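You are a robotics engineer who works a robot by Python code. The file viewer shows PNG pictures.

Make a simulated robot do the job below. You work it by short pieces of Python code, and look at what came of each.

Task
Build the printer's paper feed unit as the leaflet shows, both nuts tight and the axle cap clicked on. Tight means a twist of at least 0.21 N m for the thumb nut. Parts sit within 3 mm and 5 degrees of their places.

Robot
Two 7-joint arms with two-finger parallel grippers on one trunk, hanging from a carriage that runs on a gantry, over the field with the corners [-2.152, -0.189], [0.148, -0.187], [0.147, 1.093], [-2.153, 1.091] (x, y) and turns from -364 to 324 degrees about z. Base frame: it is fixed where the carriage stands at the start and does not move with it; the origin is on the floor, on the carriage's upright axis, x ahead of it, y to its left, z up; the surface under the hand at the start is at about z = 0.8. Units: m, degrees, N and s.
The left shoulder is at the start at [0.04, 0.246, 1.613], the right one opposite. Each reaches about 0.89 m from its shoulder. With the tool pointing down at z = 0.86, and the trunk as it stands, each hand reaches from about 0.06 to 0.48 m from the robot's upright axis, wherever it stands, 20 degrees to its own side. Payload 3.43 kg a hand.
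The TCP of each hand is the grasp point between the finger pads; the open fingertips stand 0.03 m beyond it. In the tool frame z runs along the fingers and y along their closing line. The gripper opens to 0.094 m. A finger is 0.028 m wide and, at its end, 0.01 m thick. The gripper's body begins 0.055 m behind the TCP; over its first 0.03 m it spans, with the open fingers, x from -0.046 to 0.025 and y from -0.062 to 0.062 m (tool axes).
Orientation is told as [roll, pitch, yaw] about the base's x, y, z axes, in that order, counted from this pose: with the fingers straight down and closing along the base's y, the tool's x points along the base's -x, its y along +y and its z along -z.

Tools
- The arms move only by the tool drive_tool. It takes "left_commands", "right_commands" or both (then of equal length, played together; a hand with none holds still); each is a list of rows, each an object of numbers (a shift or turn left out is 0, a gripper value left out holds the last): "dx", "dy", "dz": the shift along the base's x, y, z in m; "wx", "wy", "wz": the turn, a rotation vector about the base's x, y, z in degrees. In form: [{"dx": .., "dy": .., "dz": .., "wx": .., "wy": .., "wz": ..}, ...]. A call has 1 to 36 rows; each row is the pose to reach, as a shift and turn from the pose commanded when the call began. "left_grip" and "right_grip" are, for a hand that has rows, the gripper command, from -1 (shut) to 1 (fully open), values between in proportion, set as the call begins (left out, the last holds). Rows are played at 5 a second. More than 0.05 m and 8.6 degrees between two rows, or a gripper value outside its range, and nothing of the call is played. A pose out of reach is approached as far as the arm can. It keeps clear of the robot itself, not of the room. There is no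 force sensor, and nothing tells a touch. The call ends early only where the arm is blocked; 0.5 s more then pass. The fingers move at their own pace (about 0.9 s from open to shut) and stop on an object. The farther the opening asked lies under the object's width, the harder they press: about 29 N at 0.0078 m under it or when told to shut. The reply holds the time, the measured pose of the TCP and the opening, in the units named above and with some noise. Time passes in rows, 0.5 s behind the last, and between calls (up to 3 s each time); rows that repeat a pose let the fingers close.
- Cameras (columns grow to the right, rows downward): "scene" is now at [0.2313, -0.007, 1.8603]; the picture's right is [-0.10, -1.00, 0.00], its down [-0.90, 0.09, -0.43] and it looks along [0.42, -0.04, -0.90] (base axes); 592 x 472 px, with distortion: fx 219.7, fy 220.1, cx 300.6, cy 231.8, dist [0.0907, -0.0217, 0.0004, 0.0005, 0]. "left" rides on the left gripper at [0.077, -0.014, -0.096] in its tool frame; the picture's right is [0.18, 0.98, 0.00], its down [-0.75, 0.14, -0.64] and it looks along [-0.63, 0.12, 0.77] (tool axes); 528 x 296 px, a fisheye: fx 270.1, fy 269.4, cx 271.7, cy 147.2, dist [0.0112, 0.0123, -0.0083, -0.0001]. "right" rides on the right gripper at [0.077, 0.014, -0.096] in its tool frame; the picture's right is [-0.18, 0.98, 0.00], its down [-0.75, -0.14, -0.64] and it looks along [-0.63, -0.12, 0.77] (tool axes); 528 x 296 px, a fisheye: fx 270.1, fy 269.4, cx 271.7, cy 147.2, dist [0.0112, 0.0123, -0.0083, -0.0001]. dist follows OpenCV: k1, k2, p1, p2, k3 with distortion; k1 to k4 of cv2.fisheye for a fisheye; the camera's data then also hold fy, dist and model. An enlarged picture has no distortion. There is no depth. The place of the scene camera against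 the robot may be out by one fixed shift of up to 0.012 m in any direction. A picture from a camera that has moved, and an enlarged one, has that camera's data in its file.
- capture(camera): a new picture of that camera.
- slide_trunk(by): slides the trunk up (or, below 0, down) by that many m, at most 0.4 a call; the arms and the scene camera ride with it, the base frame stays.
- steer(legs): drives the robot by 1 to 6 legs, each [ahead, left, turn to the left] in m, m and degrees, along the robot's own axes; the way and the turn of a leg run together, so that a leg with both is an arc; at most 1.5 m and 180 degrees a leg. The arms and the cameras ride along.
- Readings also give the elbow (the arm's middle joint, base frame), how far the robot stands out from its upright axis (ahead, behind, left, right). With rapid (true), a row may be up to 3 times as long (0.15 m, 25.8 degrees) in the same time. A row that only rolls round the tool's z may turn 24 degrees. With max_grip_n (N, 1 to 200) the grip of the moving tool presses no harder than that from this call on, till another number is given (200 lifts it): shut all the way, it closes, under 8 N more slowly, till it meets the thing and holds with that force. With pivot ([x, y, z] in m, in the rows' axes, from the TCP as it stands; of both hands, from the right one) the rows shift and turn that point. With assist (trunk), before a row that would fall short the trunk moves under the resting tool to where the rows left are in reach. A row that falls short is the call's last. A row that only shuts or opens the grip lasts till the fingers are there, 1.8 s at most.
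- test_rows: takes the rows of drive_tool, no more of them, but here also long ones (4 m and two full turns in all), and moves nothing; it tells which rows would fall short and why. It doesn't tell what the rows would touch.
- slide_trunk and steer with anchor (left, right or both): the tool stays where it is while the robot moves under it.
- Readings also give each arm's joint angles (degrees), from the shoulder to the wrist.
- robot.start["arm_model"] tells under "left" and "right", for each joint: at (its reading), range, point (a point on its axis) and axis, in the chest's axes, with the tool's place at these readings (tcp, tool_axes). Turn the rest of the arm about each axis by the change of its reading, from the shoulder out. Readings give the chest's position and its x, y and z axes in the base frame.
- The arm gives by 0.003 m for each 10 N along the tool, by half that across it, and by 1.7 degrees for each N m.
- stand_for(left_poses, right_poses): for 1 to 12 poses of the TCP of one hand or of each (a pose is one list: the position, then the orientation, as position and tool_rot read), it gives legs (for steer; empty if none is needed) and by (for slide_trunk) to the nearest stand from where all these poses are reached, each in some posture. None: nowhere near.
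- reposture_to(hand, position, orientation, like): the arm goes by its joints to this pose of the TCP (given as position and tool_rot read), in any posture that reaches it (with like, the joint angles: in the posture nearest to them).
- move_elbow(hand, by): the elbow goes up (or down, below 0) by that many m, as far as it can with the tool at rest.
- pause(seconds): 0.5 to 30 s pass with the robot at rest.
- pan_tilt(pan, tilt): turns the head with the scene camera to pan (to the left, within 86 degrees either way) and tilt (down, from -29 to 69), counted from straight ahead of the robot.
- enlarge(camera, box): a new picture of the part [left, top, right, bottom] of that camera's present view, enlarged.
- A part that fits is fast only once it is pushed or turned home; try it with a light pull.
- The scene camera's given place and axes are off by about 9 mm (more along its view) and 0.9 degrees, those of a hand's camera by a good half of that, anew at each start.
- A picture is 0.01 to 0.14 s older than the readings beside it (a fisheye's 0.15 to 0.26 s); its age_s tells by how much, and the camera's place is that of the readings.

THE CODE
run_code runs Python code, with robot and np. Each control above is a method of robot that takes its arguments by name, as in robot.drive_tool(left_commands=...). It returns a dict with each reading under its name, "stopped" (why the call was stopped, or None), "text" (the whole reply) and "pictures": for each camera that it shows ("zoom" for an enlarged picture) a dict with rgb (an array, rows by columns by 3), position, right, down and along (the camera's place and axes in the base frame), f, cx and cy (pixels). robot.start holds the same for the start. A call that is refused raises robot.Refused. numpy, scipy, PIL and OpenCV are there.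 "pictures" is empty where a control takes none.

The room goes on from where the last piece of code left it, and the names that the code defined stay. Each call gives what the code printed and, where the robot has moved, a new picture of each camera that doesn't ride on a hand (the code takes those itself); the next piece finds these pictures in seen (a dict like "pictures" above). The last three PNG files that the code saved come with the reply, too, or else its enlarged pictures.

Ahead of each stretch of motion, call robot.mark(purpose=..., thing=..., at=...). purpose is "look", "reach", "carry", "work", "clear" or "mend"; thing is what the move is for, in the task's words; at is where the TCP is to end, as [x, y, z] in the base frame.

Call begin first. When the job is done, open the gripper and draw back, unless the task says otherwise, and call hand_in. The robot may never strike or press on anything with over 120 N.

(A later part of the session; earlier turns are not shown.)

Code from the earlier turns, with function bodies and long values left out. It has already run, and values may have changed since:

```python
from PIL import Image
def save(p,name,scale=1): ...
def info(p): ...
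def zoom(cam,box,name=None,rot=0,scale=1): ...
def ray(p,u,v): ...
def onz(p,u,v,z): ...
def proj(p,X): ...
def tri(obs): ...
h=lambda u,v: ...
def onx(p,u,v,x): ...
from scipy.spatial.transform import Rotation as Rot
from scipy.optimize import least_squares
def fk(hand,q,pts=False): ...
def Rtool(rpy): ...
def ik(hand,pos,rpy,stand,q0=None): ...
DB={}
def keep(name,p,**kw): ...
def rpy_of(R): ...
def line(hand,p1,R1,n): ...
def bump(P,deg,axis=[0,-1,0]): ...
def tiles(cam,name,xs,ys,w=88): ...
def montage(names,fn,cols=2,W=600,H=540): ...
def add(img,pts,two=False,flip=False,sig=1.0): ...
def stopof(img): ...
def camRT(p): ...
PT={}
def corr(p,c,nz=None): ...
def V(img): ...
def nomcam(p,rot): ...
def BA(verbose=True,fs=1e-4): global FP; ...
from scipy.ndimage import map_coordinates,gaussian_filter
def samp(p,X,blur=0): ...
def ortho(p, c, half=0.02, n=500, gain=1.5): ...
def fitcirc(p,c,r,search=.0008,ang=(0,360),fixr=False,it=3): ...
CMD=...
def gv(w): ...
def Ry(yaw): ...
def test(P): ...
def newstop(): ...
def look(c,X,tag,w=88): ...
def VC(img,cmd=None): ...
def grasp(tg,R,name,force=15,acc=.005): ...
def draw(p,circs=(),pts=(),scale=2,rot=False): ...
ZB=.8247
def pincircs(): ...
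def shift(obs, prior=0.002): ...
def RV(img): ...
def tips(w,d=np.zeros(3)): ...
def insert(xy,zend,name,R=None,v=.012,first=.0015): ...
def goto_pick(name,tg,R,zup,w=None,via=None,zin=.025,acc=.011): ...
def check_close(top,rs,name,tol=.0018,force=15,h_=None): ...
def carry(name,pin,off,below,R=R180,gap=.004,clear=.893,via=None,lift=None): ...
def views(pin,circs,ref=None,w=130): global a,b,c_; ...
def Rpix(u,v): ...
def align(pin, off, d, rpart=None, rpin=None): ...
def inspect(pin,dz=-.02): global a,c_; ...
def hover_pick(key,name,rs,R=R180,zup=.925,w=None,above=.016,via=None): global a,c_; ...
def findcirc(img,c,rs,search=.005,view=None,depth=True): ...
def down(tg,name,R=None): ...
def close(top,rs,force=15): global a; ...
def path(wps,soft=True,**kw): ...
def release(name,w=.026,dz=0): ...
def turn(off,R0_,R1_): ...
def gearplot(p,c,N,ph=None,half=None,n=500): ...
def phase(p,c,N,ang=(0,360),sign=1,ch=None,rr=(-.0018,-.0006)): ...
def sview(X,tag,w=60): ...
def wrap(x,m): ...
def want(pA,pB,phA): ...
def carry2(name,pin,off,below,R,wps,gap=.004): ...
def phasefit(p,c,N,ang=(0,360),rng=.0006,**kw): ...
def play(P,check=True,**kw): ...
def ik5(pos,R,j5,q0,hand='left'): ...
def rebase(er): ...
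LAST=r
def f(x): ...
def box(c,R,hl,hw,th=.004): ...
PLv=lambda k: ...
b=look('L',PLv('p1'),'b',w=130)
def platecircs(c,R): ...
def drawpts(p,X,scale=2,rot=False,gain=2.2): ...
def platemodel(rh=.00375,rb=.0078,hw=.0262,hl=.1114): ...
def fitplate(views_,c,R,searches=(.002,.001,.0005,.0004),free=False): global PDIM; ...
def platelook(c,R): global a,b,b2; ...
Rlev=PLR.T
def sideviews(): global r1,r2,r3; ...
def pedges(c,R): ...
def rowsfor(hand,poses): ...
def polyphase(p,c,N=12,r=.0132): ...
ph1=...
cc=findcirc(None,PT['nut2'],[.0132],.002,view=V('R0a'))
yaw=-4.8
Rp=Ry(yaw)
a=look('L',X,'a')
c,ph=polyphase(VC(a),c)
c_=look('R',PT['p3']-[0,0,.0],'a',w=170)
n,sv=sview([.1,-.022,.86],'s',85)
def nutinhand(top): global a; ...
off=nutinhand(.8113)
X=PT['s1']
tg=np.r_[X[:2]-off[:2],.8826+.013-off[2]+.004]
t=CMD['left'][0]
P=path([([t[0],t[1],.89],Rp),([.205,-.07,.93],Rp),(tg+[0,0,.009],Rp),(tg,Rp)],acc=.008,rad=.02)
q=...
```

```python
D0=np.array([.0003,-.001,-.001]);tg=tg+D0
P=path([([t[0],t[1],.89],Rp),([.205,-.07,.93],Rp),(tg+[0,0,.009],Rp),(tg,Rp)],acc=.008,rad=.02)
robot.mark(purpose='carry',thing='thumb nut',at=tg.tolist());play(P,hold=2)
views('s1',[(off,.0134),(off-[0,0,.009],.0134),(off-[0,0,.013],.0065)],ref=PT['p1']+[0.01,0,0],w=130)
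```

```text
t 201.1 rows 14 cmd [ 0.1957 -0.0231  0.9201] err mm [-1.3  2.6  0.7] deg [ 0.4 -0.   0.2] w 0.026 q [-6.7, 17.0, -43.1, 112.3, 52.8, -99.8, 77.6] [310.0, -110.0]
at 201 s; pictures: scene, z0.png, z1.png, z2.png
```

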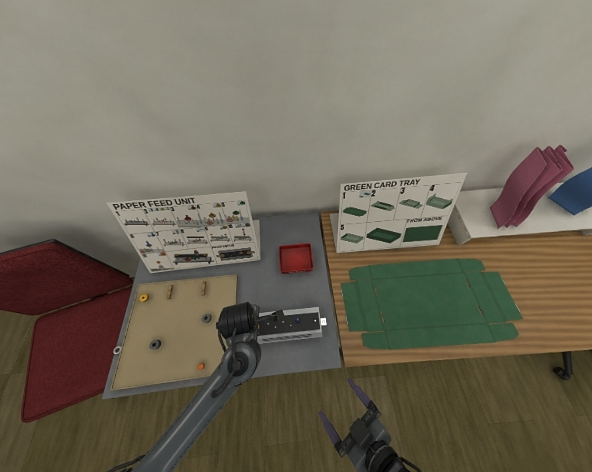

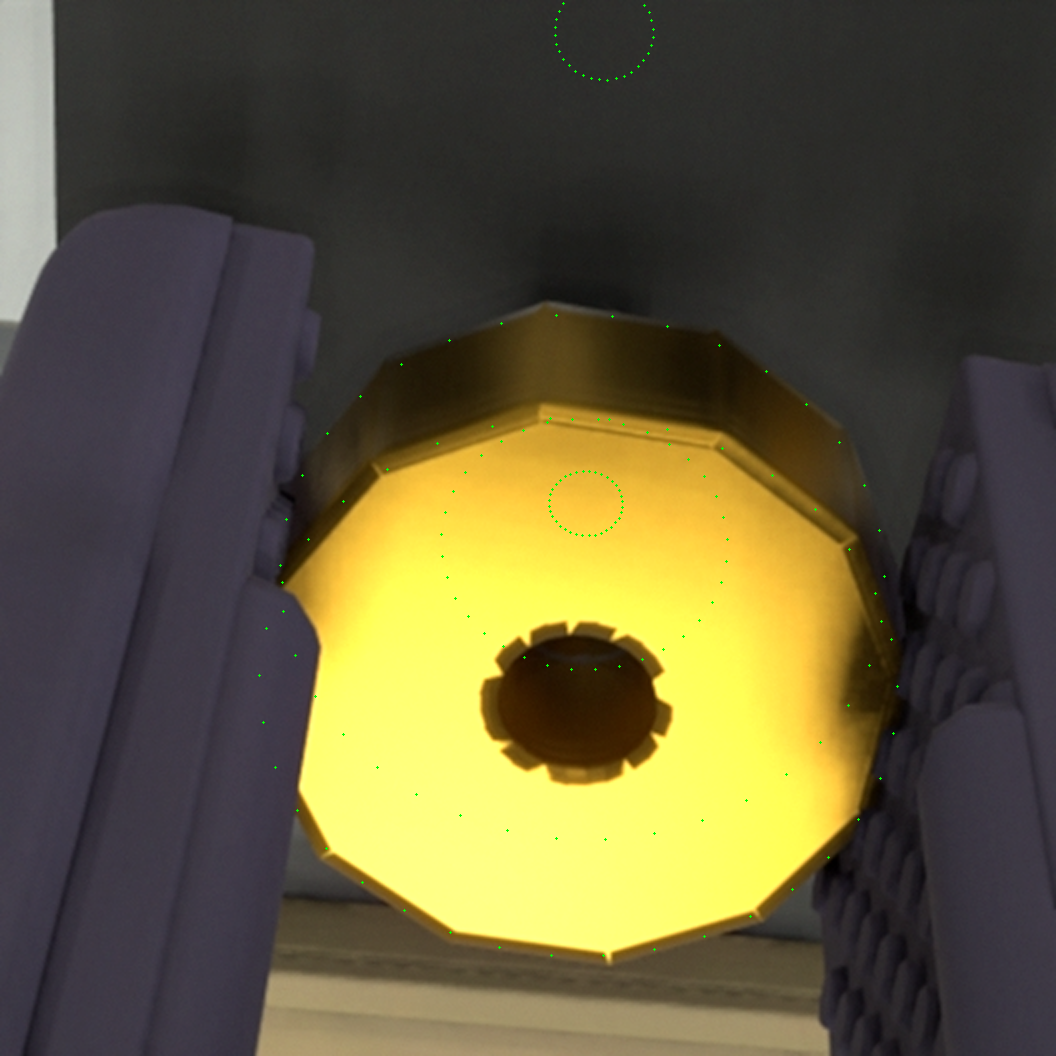

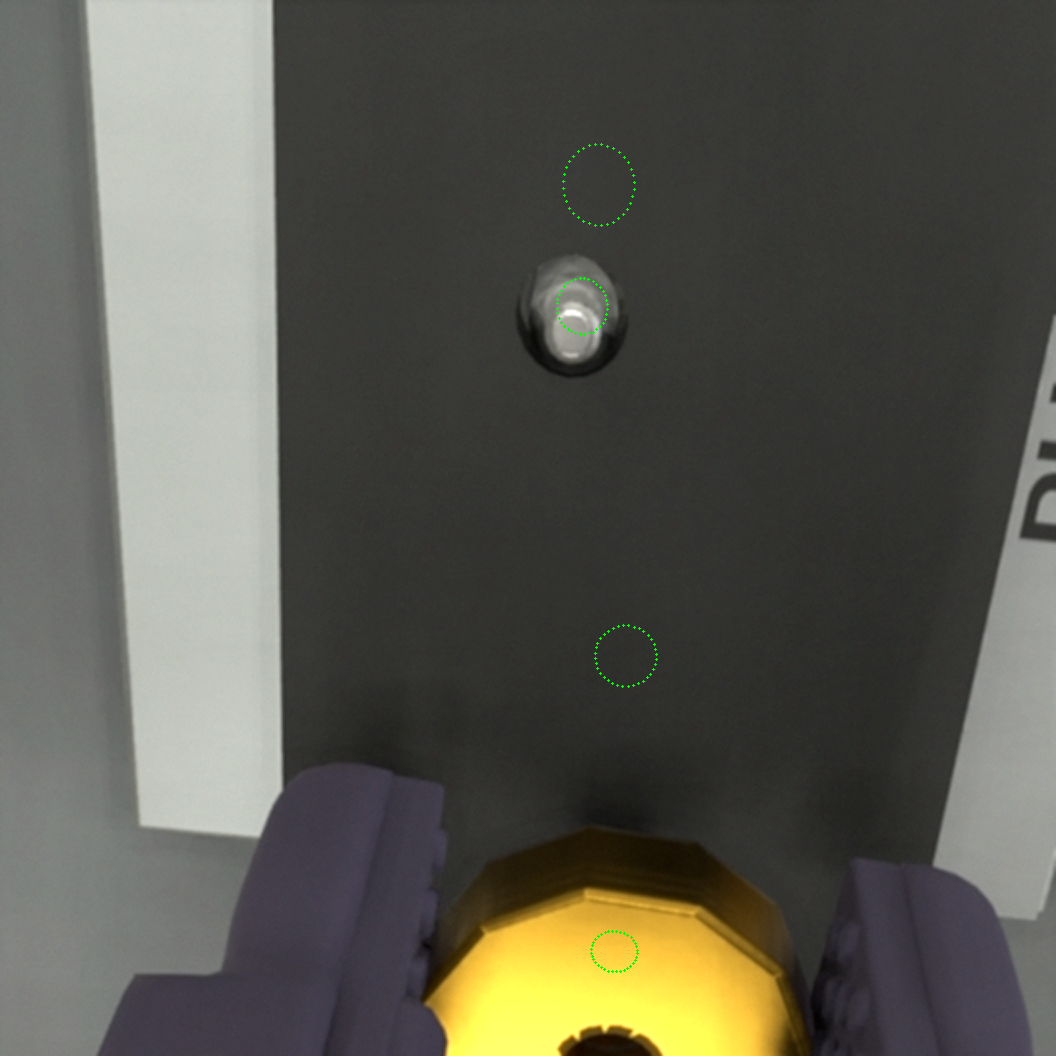

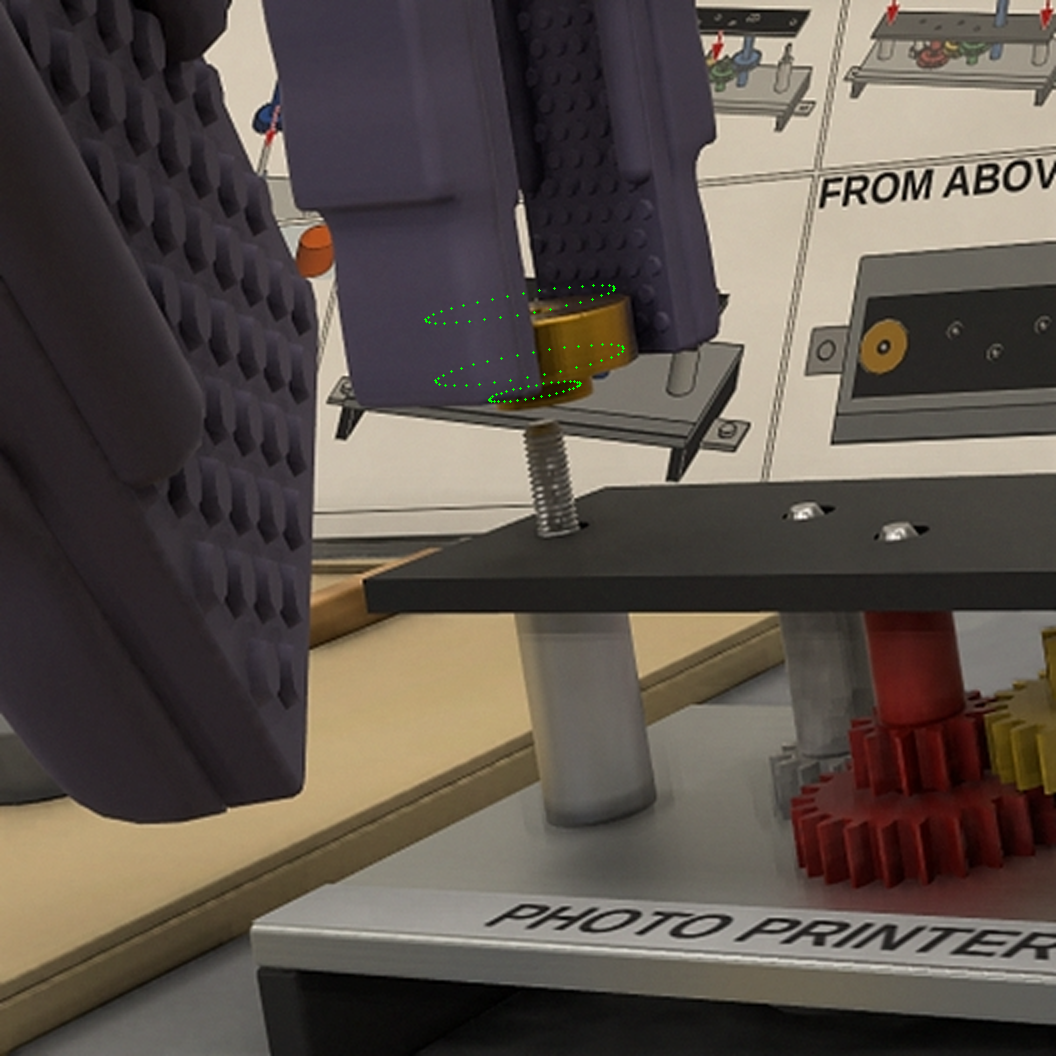

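```python
PT['fB']=np.r_[PT['fA'][0],PT['fC'][1]+.0003,ZB]
DB[a]['cmd']=DB[b]['cmd']=(CMD['left'][0],Rot.from_rotvec(np.radians([.3,0,.15])).as_matrix()@Rp)
d=shift([(VC(b),'p1',573,336),(VC(b),'fB',139,826),(VC(b),'fA',1037,918)])
o2=Rot.from_rotvec(np.radians([.3,0,.15])).as_matrix()@(off-[0,0,.013])
xy=align('s1',o2,d,(545.5,400),(542,425))
```

```text
shift mm [ 2.21 -1.32 -1.16] res [-0.4 -0.2  0.2  1.3  0.5 -1. ]
left view: move [ 1.91 -0.5 ]
side view: lateral 1.04 (left view says 1.05 ) gap 3.53 pin seen off [-0.22 -0.2  -1.08] bottom below TCP 35.2
both: move [ 1.89 -0.5 ]
at 201 s; pictures: none, as the robot has not moved
```

```python
t=CMD['left'][0];robot.mark(purpose='carry',thing='thumb nut',at=[*map(float,xy),float(t[2]-.0065)])
play([(np.r_[xy,t[2]-z],Rp) for z in (.0005,.0015,.0032,.0048,.006,.0065)],hold=1)
def nutview(pin,tag='a',w=50):
    global c_,a
    s=newstop();t=CMD['left'][0];c_=look('R',PT[pin]-[0,0,.004],tag,w=w);a=look('L',t-[0,0,.022],'a')
    montage([draw(RV(c_),rot=True,scale=1),draw(VC(a),[(t+CMD['left'][1]@NOFF,.0134),(t+CMD['left'][1]@NOFF,.0036)],scale=1)],'z0.png')
NOFF=Rp.T@off
nutview('s1')
```

```text
t 202.6 rows 7 cmd [ 0.1976 -0.0236  0.9136] err mm [-1.1  2.5  0.5] deg [ 0.4 -0.   0.2] w 0.026 q [-7.7, 16.0, -41.7, 111.4, 53.0, -98.6, 76.0] [320.0, -110.0]
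at 203 s; pictures: scene, z0.png
```

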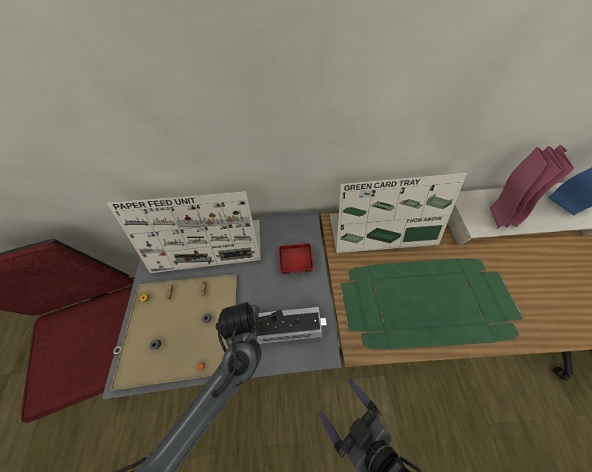

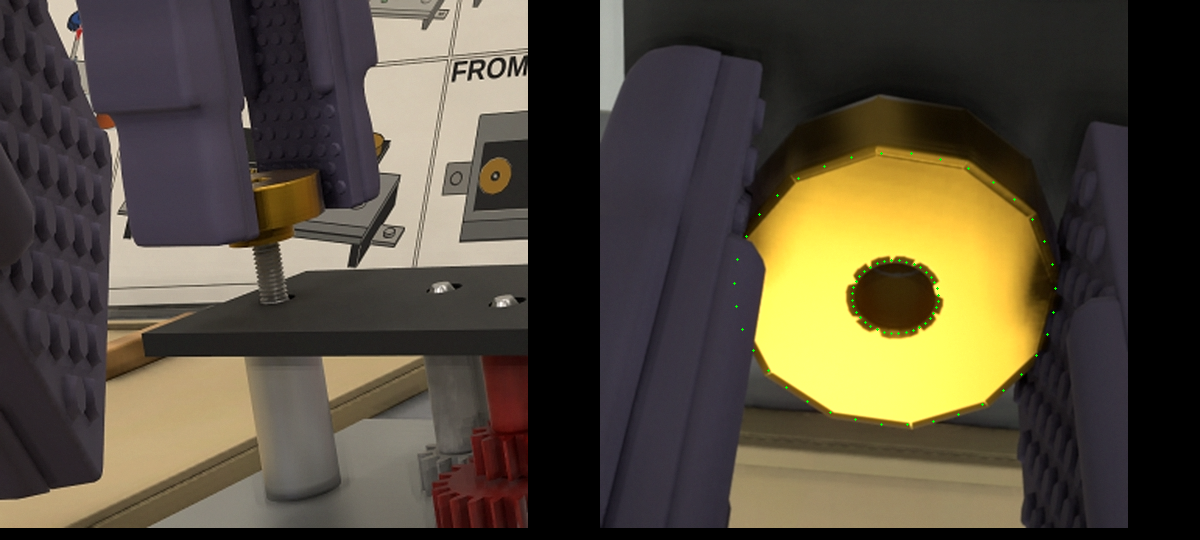

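```python
ZP=.8667
def vortho(p,X,half=.02,n=400,dist=0):
    nn=np.array(X)-p['position'];nn[2]=0;nn/=np.linalg.norm(nn);u=np.array([-nn[1],nn[0],0]);g=np.linspace(-half,half,n)
    W=np.array(X)-nn*dist-g[None,:,None]*u+(-g)[:,None,None]*np.array([0,0,1.]);return np.nan_to_num(samp(p,W)),g
def gap(img,pin,show=True):
    p=RV(img);X=np.r_[PT[pin][:2],.876];I,g=vortho(p,X,.02,400,dist=.0065);col=I[:,190:210].mean(1)
    gold=(col[:,0]-col[:,2])/(col.sum(1)+30)>.16;zs=X[2]-g;zb=zs[np.where(gold&(zs>ZP-.002))[0].max()] if gold.any() else np.nan
    # plate's lower front edge as reference
    Xe=np.r_[PT[pin][0]+(-.03 if pin=='s1' else .025),PT[pin][1]+.026,.8617];z=np.linspace(-.003,.003,121);pr_=np.mean([samp(p,Xe+[dx,0,0]+z[:,None]*[0,0,1.]) for dx in np.linspace(-.002,.002,9)],0).mean(1)
    ref=z[np.abs(np.gradient(gaussian_filter(pr_,1.5))).argmax()]
    print('boss bottom',round(zb,4),'ref',round(ref*1000,2),'gap mm',round((zb-ref-ZP)*1000,2),'TCP cmd - boss',round((CMD['left'][0][2]-zb+ref)*1000,2));return np.clip(I*1.6,0,255).astype(np.uint8),zb-ref-ZP
im0,g_=gap(c_,'s1')
t=CMD['left'][0];robot.mark(purpose='carry',thing='thumb nut',at=(t-[0,0,.003]).tolist())
play([(t-[0,0,z],Rp) for z in (.001,.0022,.003)],hold=1);nutview('s1');im1,g_=gap(c_,'s1');montage([im0,im1],'z1.png',W=410,H=400)
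```

```text
boss bottom 0.8794 ref -0.4 gap mm 13.06 TCP cmd - boss 33.84
t 203.5 rows 4 cmd [ 0.1976 -0.0236  0.9106] err mm [0.  2.3 0.8] deg [ 0.4 -0.   0.2] w 0.026 q [-7.9, 15.5, -41.3, 110.8, 53.0, -98.1, 75.5] [320.0, -110.0]
boss bottom 0.8764 ref -0.45 gap mm 10.1 TCP cmd - boss 33.8
at 204 s; pictures: scene, z0.png, z1.png
```

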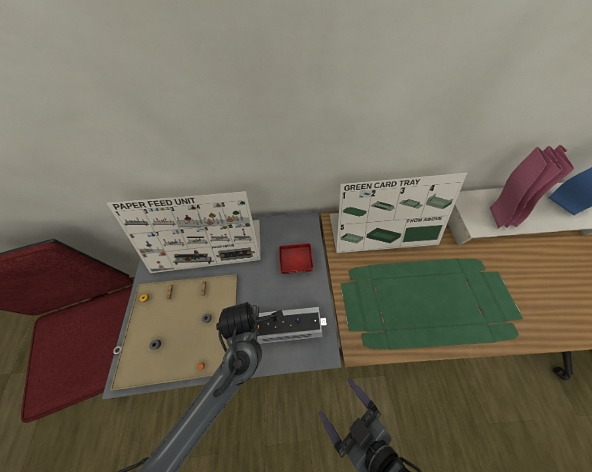

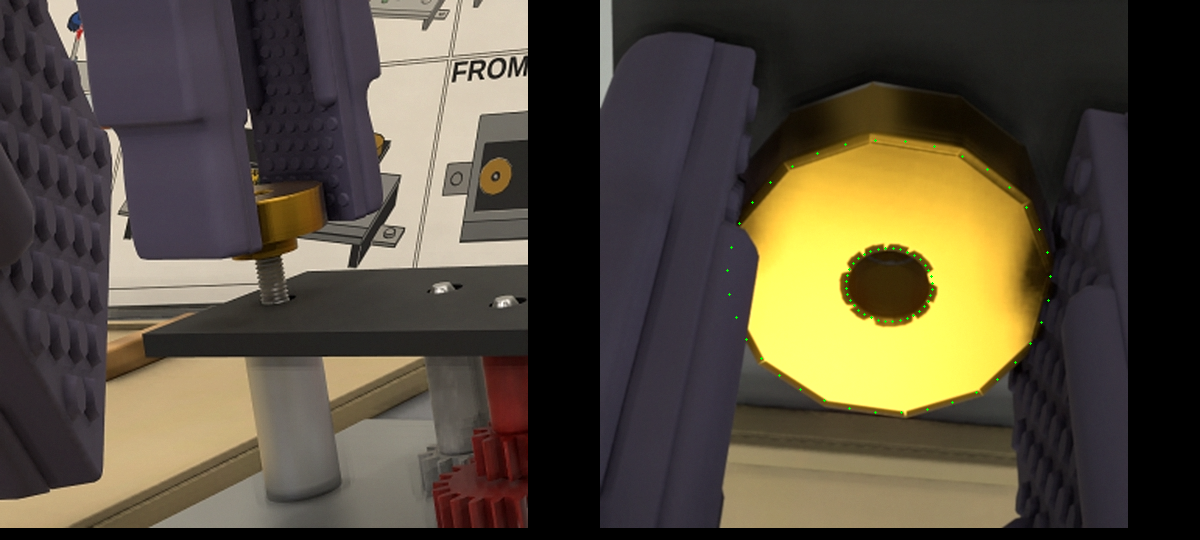

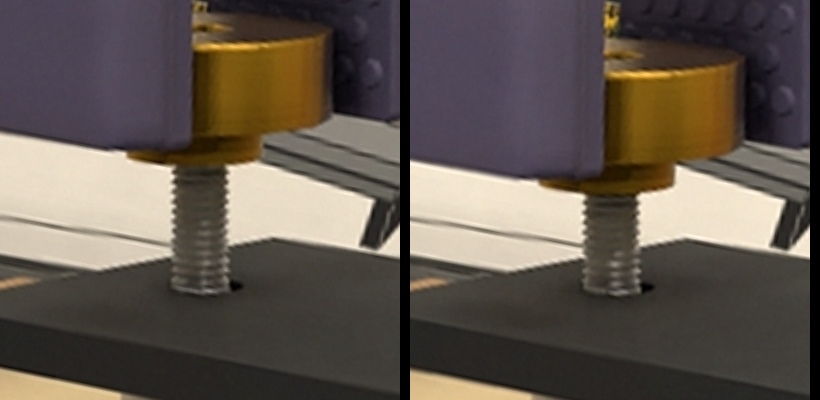

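```python
def lower(dz,pin):
    t,R=CMD['left'];robot.mark(purpose='carry',thing='thumb nut',at=(t-[0,0,dz]).tolist())
    play([(t-[0,0,dz*z],R) for z in (.3,.7,1)],hold=1);nutview(pin);return gap(c_,pin)
im0,g_=lower(.0035,'s1');ims=[im0]
if g_<.0072: im1,g_=lower(.003,'s1');ims.append(im1)
montage(ims,'z1.png',W=410,H=400)
```

```text
t 204.4 rows 4 cmd [ 0.1976 -0.0236  0.9071] err mm [-0.5  2.1  0.2] deg [ 0.4 -0.   0.2] w 0.026 q [-8.3, 14.8, -40.7, 110.0, 52.9, -97.3, 74.7] [320.0, -110.0]
boss bottom 0.8732 ref -0.4 gap mm 6.94 TCP cmd - boss 33.46
t 205.3 rows 4 cmd [ 0.1976 -0.0236  0.9041] err mm [-1.7  1.6  2.2] deg [ 0.5 -0.   0.1] w 0.0255 q [-8.5, 14.5, -40.4, 109.7, 52.9, -96.9, 74.3] [320.0, -110.0]
boss bottom 0.8699 ref -0.3 gap mm 3.53 TCP cmd - boss 33.87
at 205 s; pictures: scene, z0.png, z1.png
```

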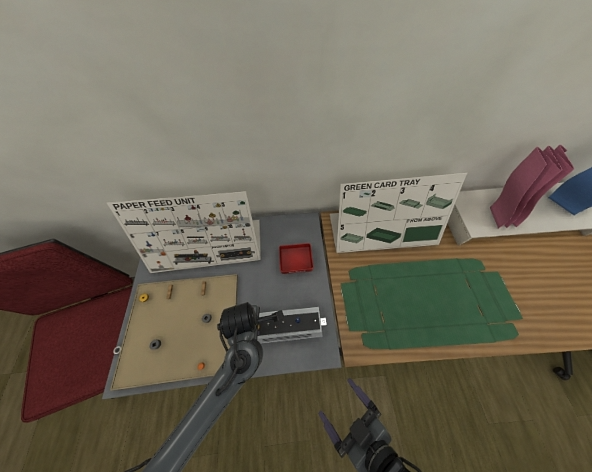

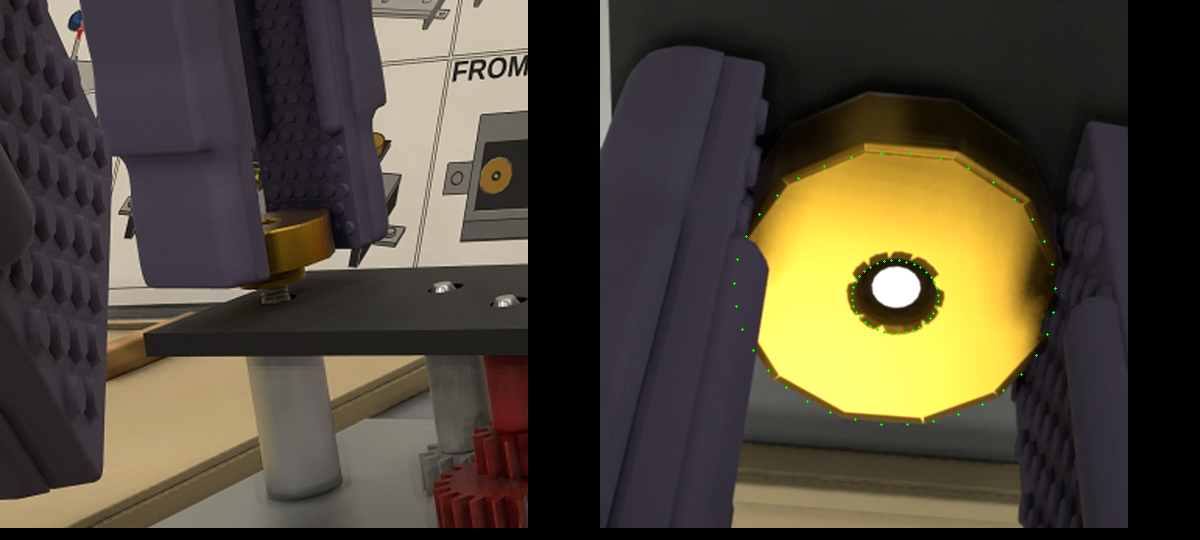

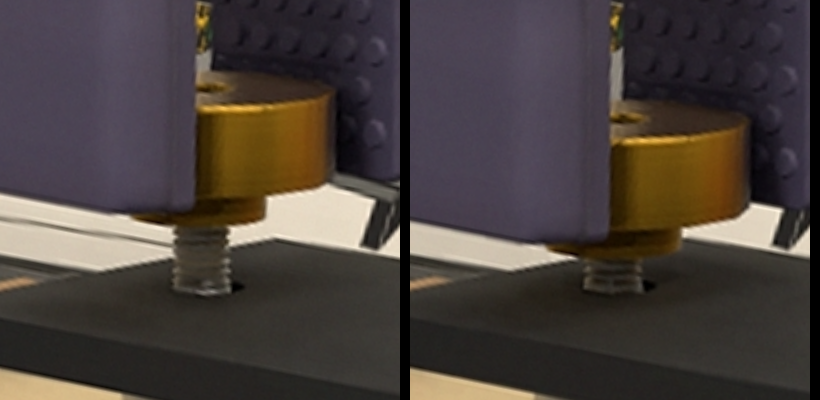

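```python
YAW=-4.8
def screw(dyaw,dz,axis=None,step=8,force=None,grip=None,purpose='work',hold=1):
    global YAW
    t,R=CMD['left'];axis=t[:2] if axis is None else np.array(axis[:2]);n=max(2,int(np.ceil(abs(dyaw)/step)));fr=np.arange(1,n+1)/n
    if step>9: 
        n+=1;fr=np.cumsum([.5]+[1]*(n-2)+[.5])/(n-1)
    P=[]
    for f_ in fr:
        Rz=Rot.from_euler('z',dyaw*f_,degrees=True).as_matrix();P.append((np.r_[axis,t[2]-dz*f_]+Rz@np.r_[t[:2]-axis,0],Rz@R))
    robot.mark(purpose=purpose,thing='thumb nut',at=P[-1][0].tolist());r=play(P,hold=hold,force=force,grip=grip);YAW+=dyaw;return r
def nutphase():
    t,R=CMD['left'];c,ph=polyphase(VC(a),t+R@NOFF,r=.0128);print('  nut in hand mm',(R.T@(c-t)*1000).round(2),'slip deg',round(wrap(ph-YAW,30),1));return c,ph
c,ph=nutphase();AX=c[:2].copy()
screw(-90,.0004,AX,force=20);nutview('s1');im,g_=gap(c_,'s1');nutphase();montage([im],'z1.png',cols=1,W=400,H=400)
```

```text
poly c [ 0.198  -0.0236] flats 25.59 normal at 0.3 inl 0.72
  nut in hand mm [-0.48  0.04 21.5 ] slip deg 5.1
t 208.3 rows 13 cmd [ 0.198  -0.0231  0.9037] err mm [-1.7  1.5  2.3] deg [ 0.1 -0.1 -0.3] w 0.0256 q [-15.7, 9.9, -27.4, 112.5, 16.3, -94.4, 7.2] [240.0, -200.0]
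boss bottom 0.8697 ref -0.1 gap mm 3.13 TCP cmd - boss 33.87
  poly c [ 0.1981 -0.0239] flats 26.51 normal at 1.4 inl 0.45
  nut in hand mm [-0.79  0.14 21.5 ] slip deg 6.2
at 208 s; pictures: scene, z0.png, z1.png
```

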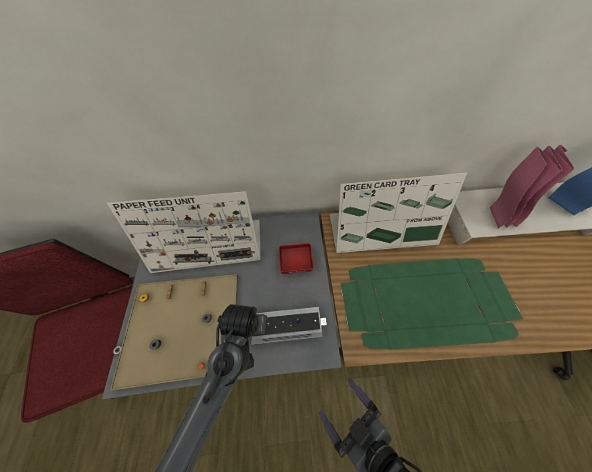

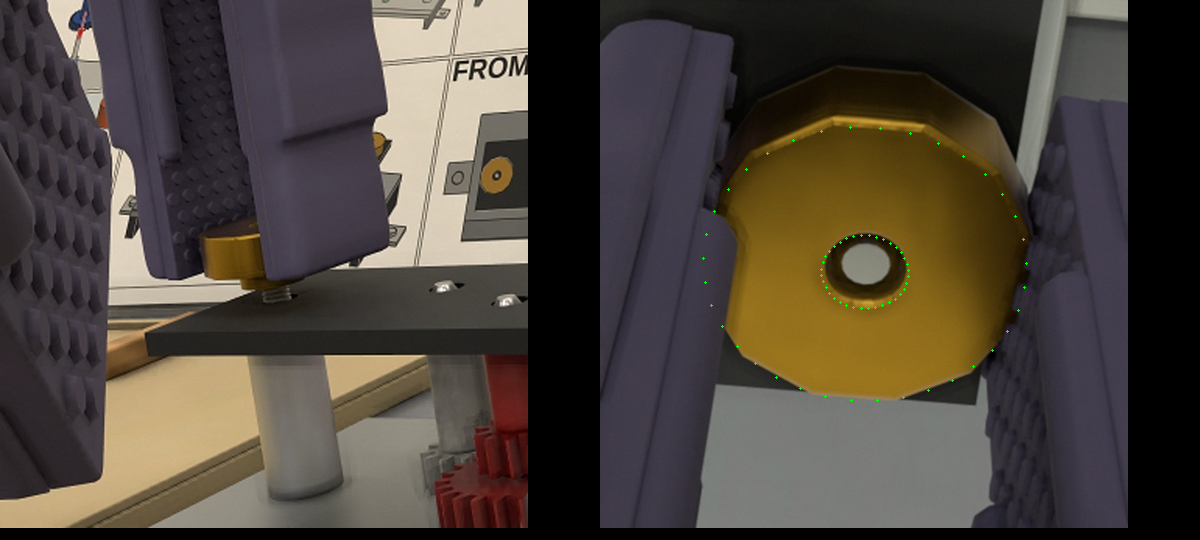

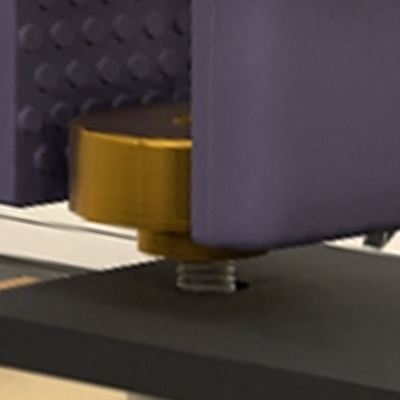

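```python
screw(-180,.0005,AX);nutview('s1');im,g_=gap(c_,'s1');nutphase();montage([im],'z1.png',cols=1,W=400,H=400)
```

```text
t 213.2 rows 24 cmd [ 0.198  -0.0241  0.9032] err mm [-1.   1.8  2.3] deg [0.1 0.2 0.1] w 0.0256 q [-16.2, -4.6, -4.1, 109.4, -55.4, -96.4, -127.3] [60.0, -360.0]
boss bottom 0.8693 ref -0.4 gap mm 3.03 TCP cmd - boss 33.47
  poly c [ 0.198  -0.0236] flats 25.73 normal at 1.1 inl 0.57
  nut in hand mm [-0.53  0.1  21.5 ] slip deg 5.9
at 213 s; pictures: scene, z0.png, z1.png
```

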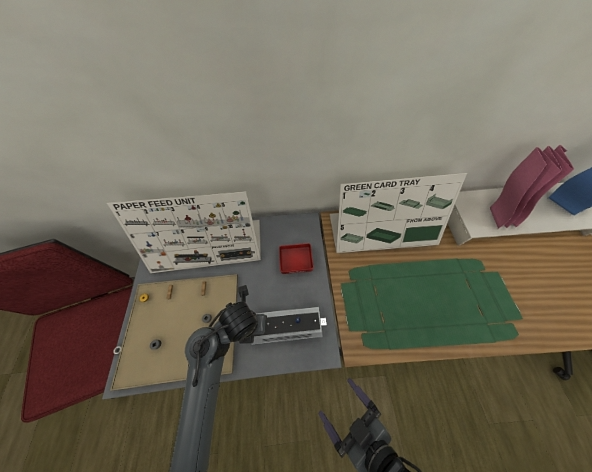

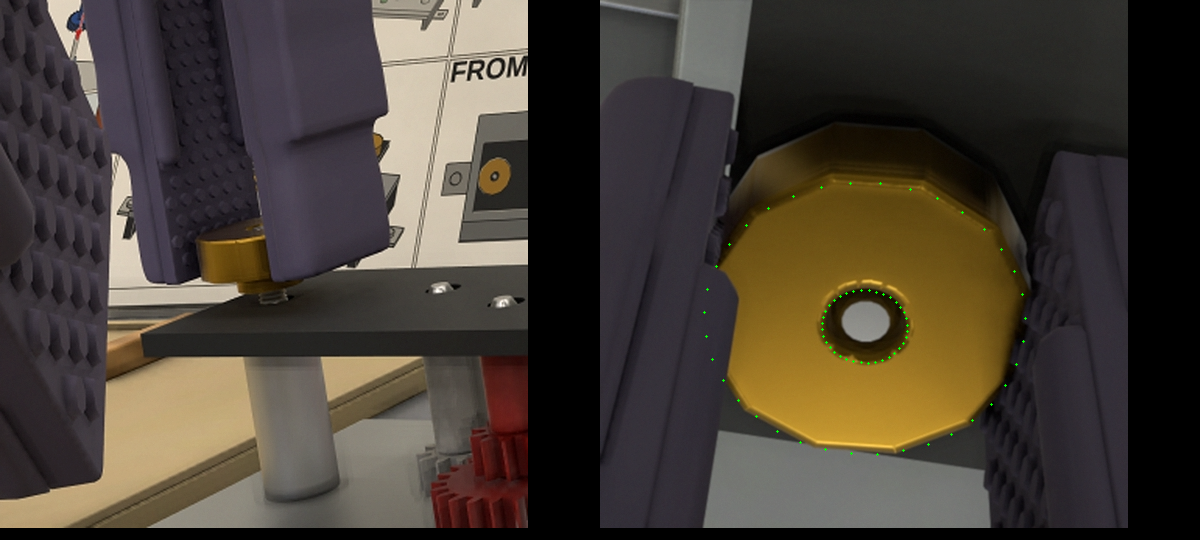

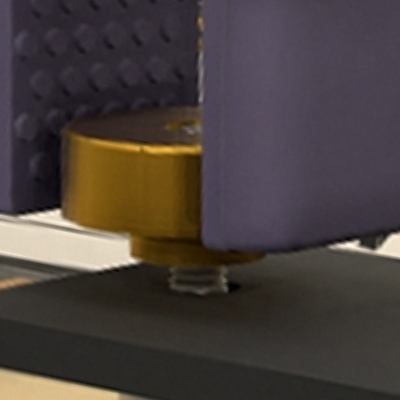

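```python
import inspect as _insp
nutview('s1');I,g=gap(c_,'s1');nutphase();Image.fromarray(I).resize((800,800)).save('z1.png')
t,R=CMD['left']
for d in (-120,-240,-300,-360):
    n=int(abs(d)/10);P=[(t,Rot.from_euler('z',d*(i+1)/n,degrees=True).as_matrix()@R) for i in range(n)]
    print(d,test(P)[:300])
```

```text
boss bottom 0.8693 ref -0.45 gap mm 3.08 TCP cmd - boss 33.42
  poly c [ 0.198  -0.0236] flats 25.72 normal at 1.1 inl 0.55
  nut in hand mm [-0.54  0.11 21.5 ] slip deg 5.9
-120 left hand would fall short: row 7, 8, 9, 10, 11, 12 (row 7: the arm would meet the robot's body; short by 0.0 m and 11.0 degrees; another posture of the arm reaches the last pose; with assist the robot looks for a place from which the rows are in reach)
-240 left hand would fall short: row 7, 8, 9, 10, 11, 12, 13, 14, 15, 16, 17, 18, 19, 20, 21, 22, 23, 24 (row 7: the arm would meet the robot's body; short by 0.0 m and 11.0 degrees; another posture of the arm reaches the last pose; with assist the robot looks for a place from which the rows are in reach
-300 left hand would fall short: row 7, 8, 9, 10, 11, 12, 13, 14, 15, 16, 17, 18, 19, 20, 21, 22, 23, 24 (row 7: the arm would meet the robot's body; short by 0.0 m and 11.0 degrees; another posture of the arm reaches the last pose; with assist the robot looks for a place from which the rows are in reach
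-360 left hand would fall short: row 7, 8, 9, 10, 11, 12, 13, 14, 15, 16, 17, 18, 19, 20, 21, 22, 23, 24 (row 7: the arm would meet the robot's body; short by 0.0 m and 11.0 degrees; another posture of the arm reaches the last pose; with assist the robot looks for a place from which the rows are in reach
at 213 s; pictures: scene, z0.png, z1.png
```

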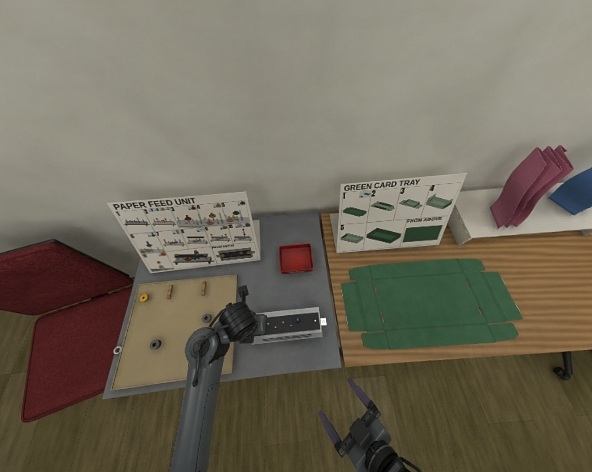

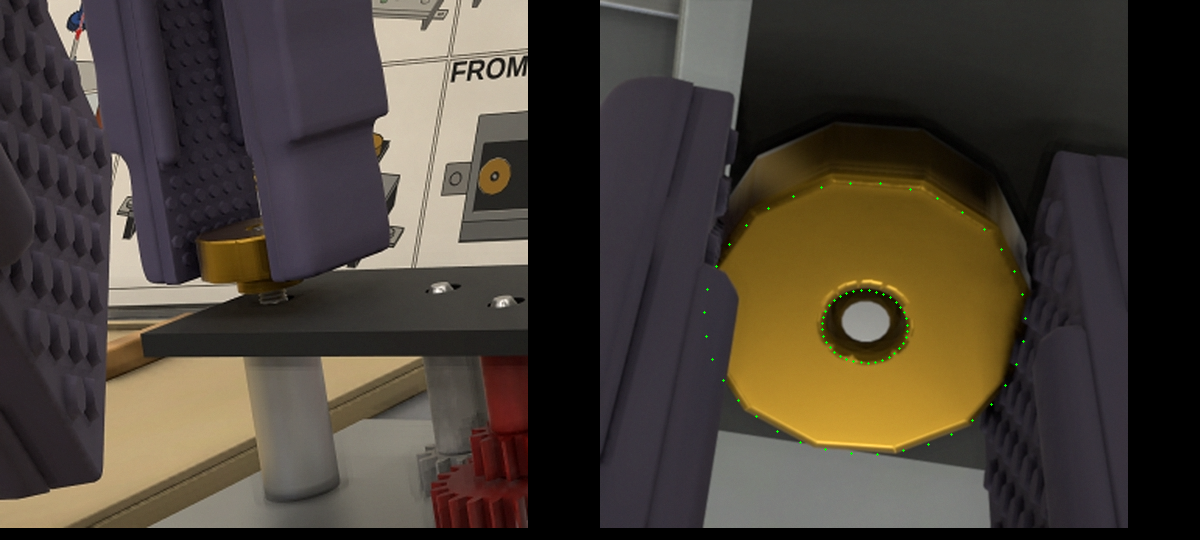

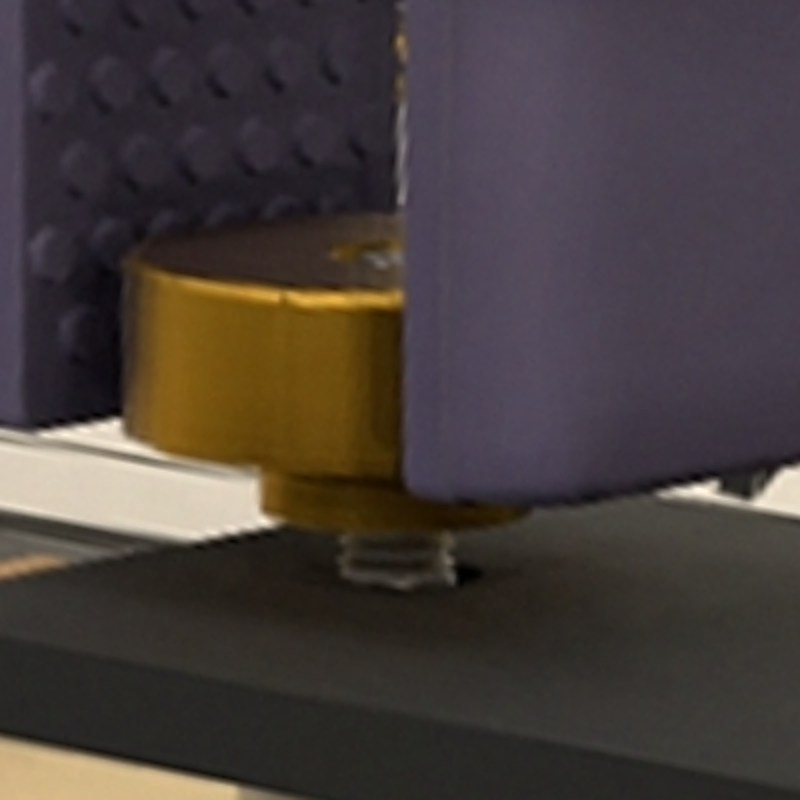

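```python
r=screw(-45,.0001,AX)
nutview('s1');I,g=gap(c_,'s1');c,ph=nutphase()
print(CMD['left'][0],YAW,ph)
t,R=CMD['left']
for d in (390,405,420):
    n=int(abs(d)/15);P=[(np.r_[AX,t[2]],Rot.from_euler('z',d*(i+1)/n,degrees=True).as_matrix()@R) for i in range(n)]
    print(d,test(P)[:200])
```

```text
t 214.7 rows 7 cmd [ 0.1977 -0.024   0.9031] err mm [-0.9  1.8  2.2] deg [ 0.   0.3 -0.3] w 0.0256 q [-14.6, -8.2, 0.2, 107.7, -68.6, -98.1, -164.5] [10.0, -360.0]
boss bottom 0.8694 ref -0.05 gap mm 2.78 TCP cmd - boss 33.62
  poly c [ 0.1983 -0.0236] flats 26.29 normal at 16.1 inl 0.38
  nut in hand mm [-0.68 -0.18 21.5 ] slip deg 5.9
[ 0.1977 -0.024   0.9031] -319.8 16.053682357054438
390 every row is in reach
405 every row is in reach
420 every row is in reach
at 215 s; pictures: scene, z0.png
```

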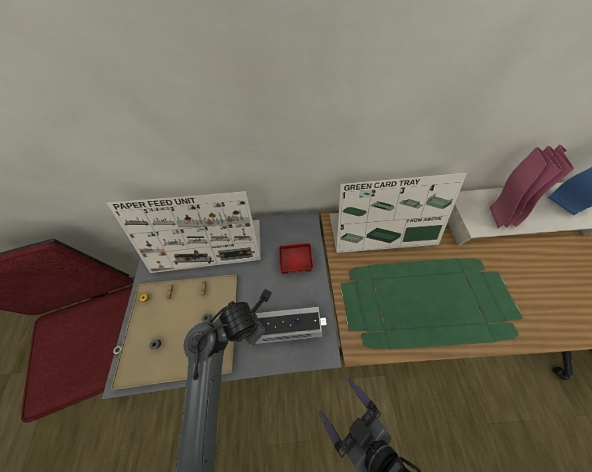

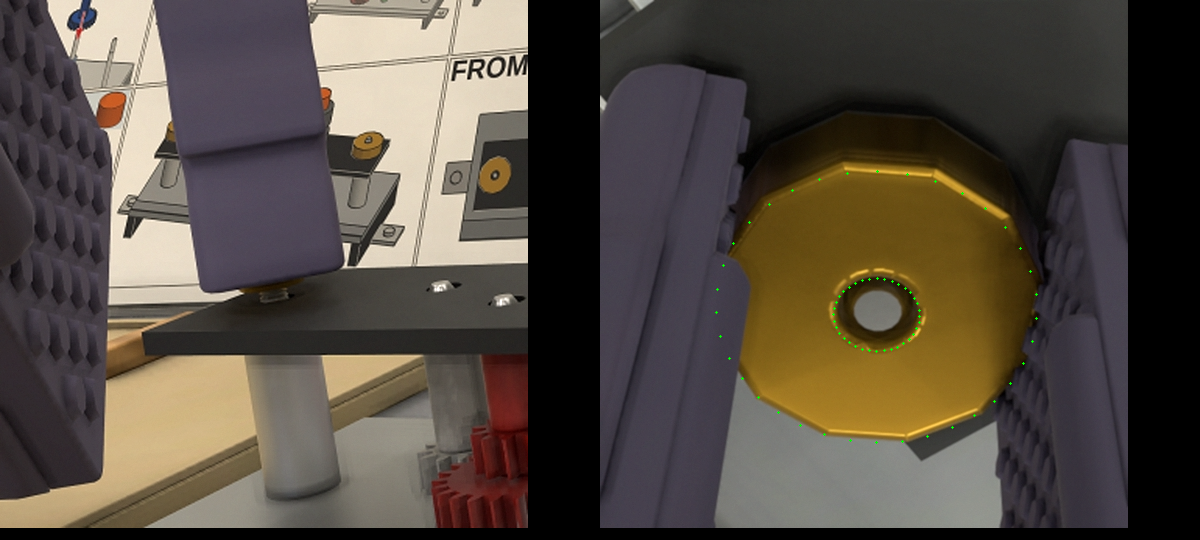

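```python
def rollrows(t,R,d,step=20,t0=None):
    s=np.sign(d);A=abs(d);n=int(np.ceil((A-16)/step));a=np.r_[8,8+(A-16)*np.arange(1,n+1)/n,A-2,A]
    return [(np.array(t),Rot.from_euler('z',s*x,degrees=True).as_matrix()@R) for x in a]
def windback(d,z,w=.04):
    global YAW
    t,R=CMD['left'];tg=np.r_[AX,z]
    robot.mark(purpose='work',thing='thumb nut',at=tg.tolist())
    P=rollrows(tg,R,d);tt=test(P)
    if 'every row' not in tt: print(tt);raise RuntimeError('reach')
    play([(t,R)],grip=gv(w),quiet=True)
    play(P);YAW+=d
windback(395.9,.9018)
nutview('s1');I,g=gap(c_,'s1')
c,ph=polyphase(VC(a),np.r_[AX,CMD['left'][0][2]-.0205],r=.0128);print(YAW,wrap(ph-YAW,30))
cc=findcirc(a,np.r_[AX,.8824],[.0036],.003);print(cc)
```

```text
t 220.3 rows 22 cmd [ 0.198  -0.0236  0.9018] err mm [0.2 1.8 0.8] deg [-0.1  0.3 -0. ] w 0.0394 q [-5.2, 15.1, -44.9, 107.4, 68.4, -97.4, 143.7] [360.0, -30.0]
boss bottom 0.8803 ref -0.45 gap mm 14.01 TCP cmd - boss 21.09
  poly c [ 0.1978 -0.0228] flats 25.76 normal at 13.2 inl 0.25
76.09999999999997 -2.8950983910616443
  circ [ 0.1975 -0.0224  0.8824] D 7.18 q 0.54
  by size [ 0.1976 -0.0222  0.8821]
[ 0.1975 -0.0224  0.8824]
at 220 s; pictures: scene, z0.png
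```

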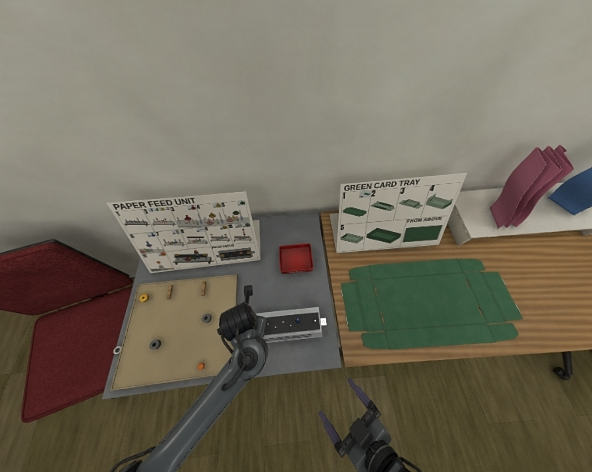

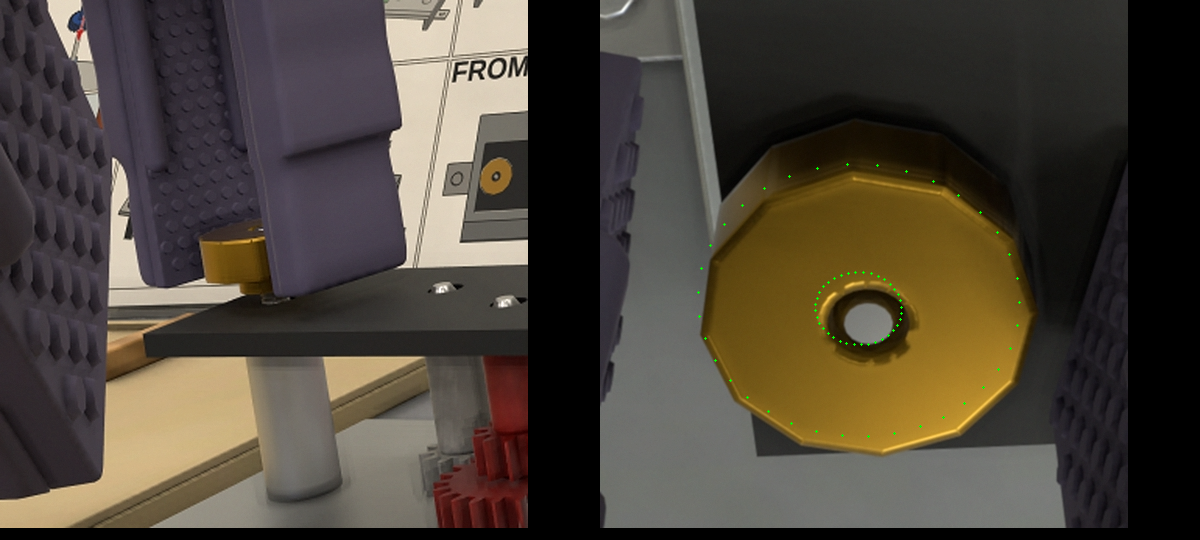

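```python
def stroke(d,step=18,force=20,closefirst=True,t=None):
    global YAW
    t0,R=CMD['left'];t=t0 if t is None else np.array(t)
    robot.mark(purpose='work',thing='thumb nut',at=t.tolist())
    P=rollrows(t,R,d,step);tt=test(P)
    if 'every row' not in tt: print(tt);raise RuntimeError('reach')
    if closefirst: play([(t0,R)],grip=-1,force=force)
    r=play(P);YAW+=d;return r
AX=np.array([.1978,-.0233])
stroke(-360,t=np.r_[AX,.9016])
nutview('s1');I,g=gap(c_,'s1');Image.fromarray(I).resize((800,800)).save('z1.png')
cc=findcirc(a,np.r_[AX,.8814],[.0036],.003);c,ph=polyphase(VC(a),cc,r=.0128);print(YAW,wrap(ph-YAW,30))
```

```text
t 222.0 rows 1 cmd [ 0.198  -0.0236  0.9018] err mm [0.6 1.5 1.6] deg [-0.1  0.4 -0.3] w 0.0261 q [-5.4, 14.9, -44.6, 107.5, 68.5, -97.3, 143.4] [360.0, -30.0]
t 227.5 rows 23 cmd [ 0.1978 -0.0233  0.9016] err mm [-0.5  1.6 -1.1] deg [-0.1  0.2 -0. ] w 0.0252 q [-14.8, -6.4, -1.3, 107.7, -66.7, -97.0, -128.3] [40.0, -360.0]
boss bottom nan ref -0.4 gap mm nan TCP cmd - boss nan
  circ [ 0.1978 -0.0227  0.8814] D 7.7 q 0.46
  by size [ 0.1974 -0.0273  0.8885]
  poly c [ 0.1979 -0.0227] flats 26.33 normal at 10.9 inl 0.37
-283.90000000000003 -5.214823633802268
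at 228 s; pictures: scene, z0.png, z1.png
```

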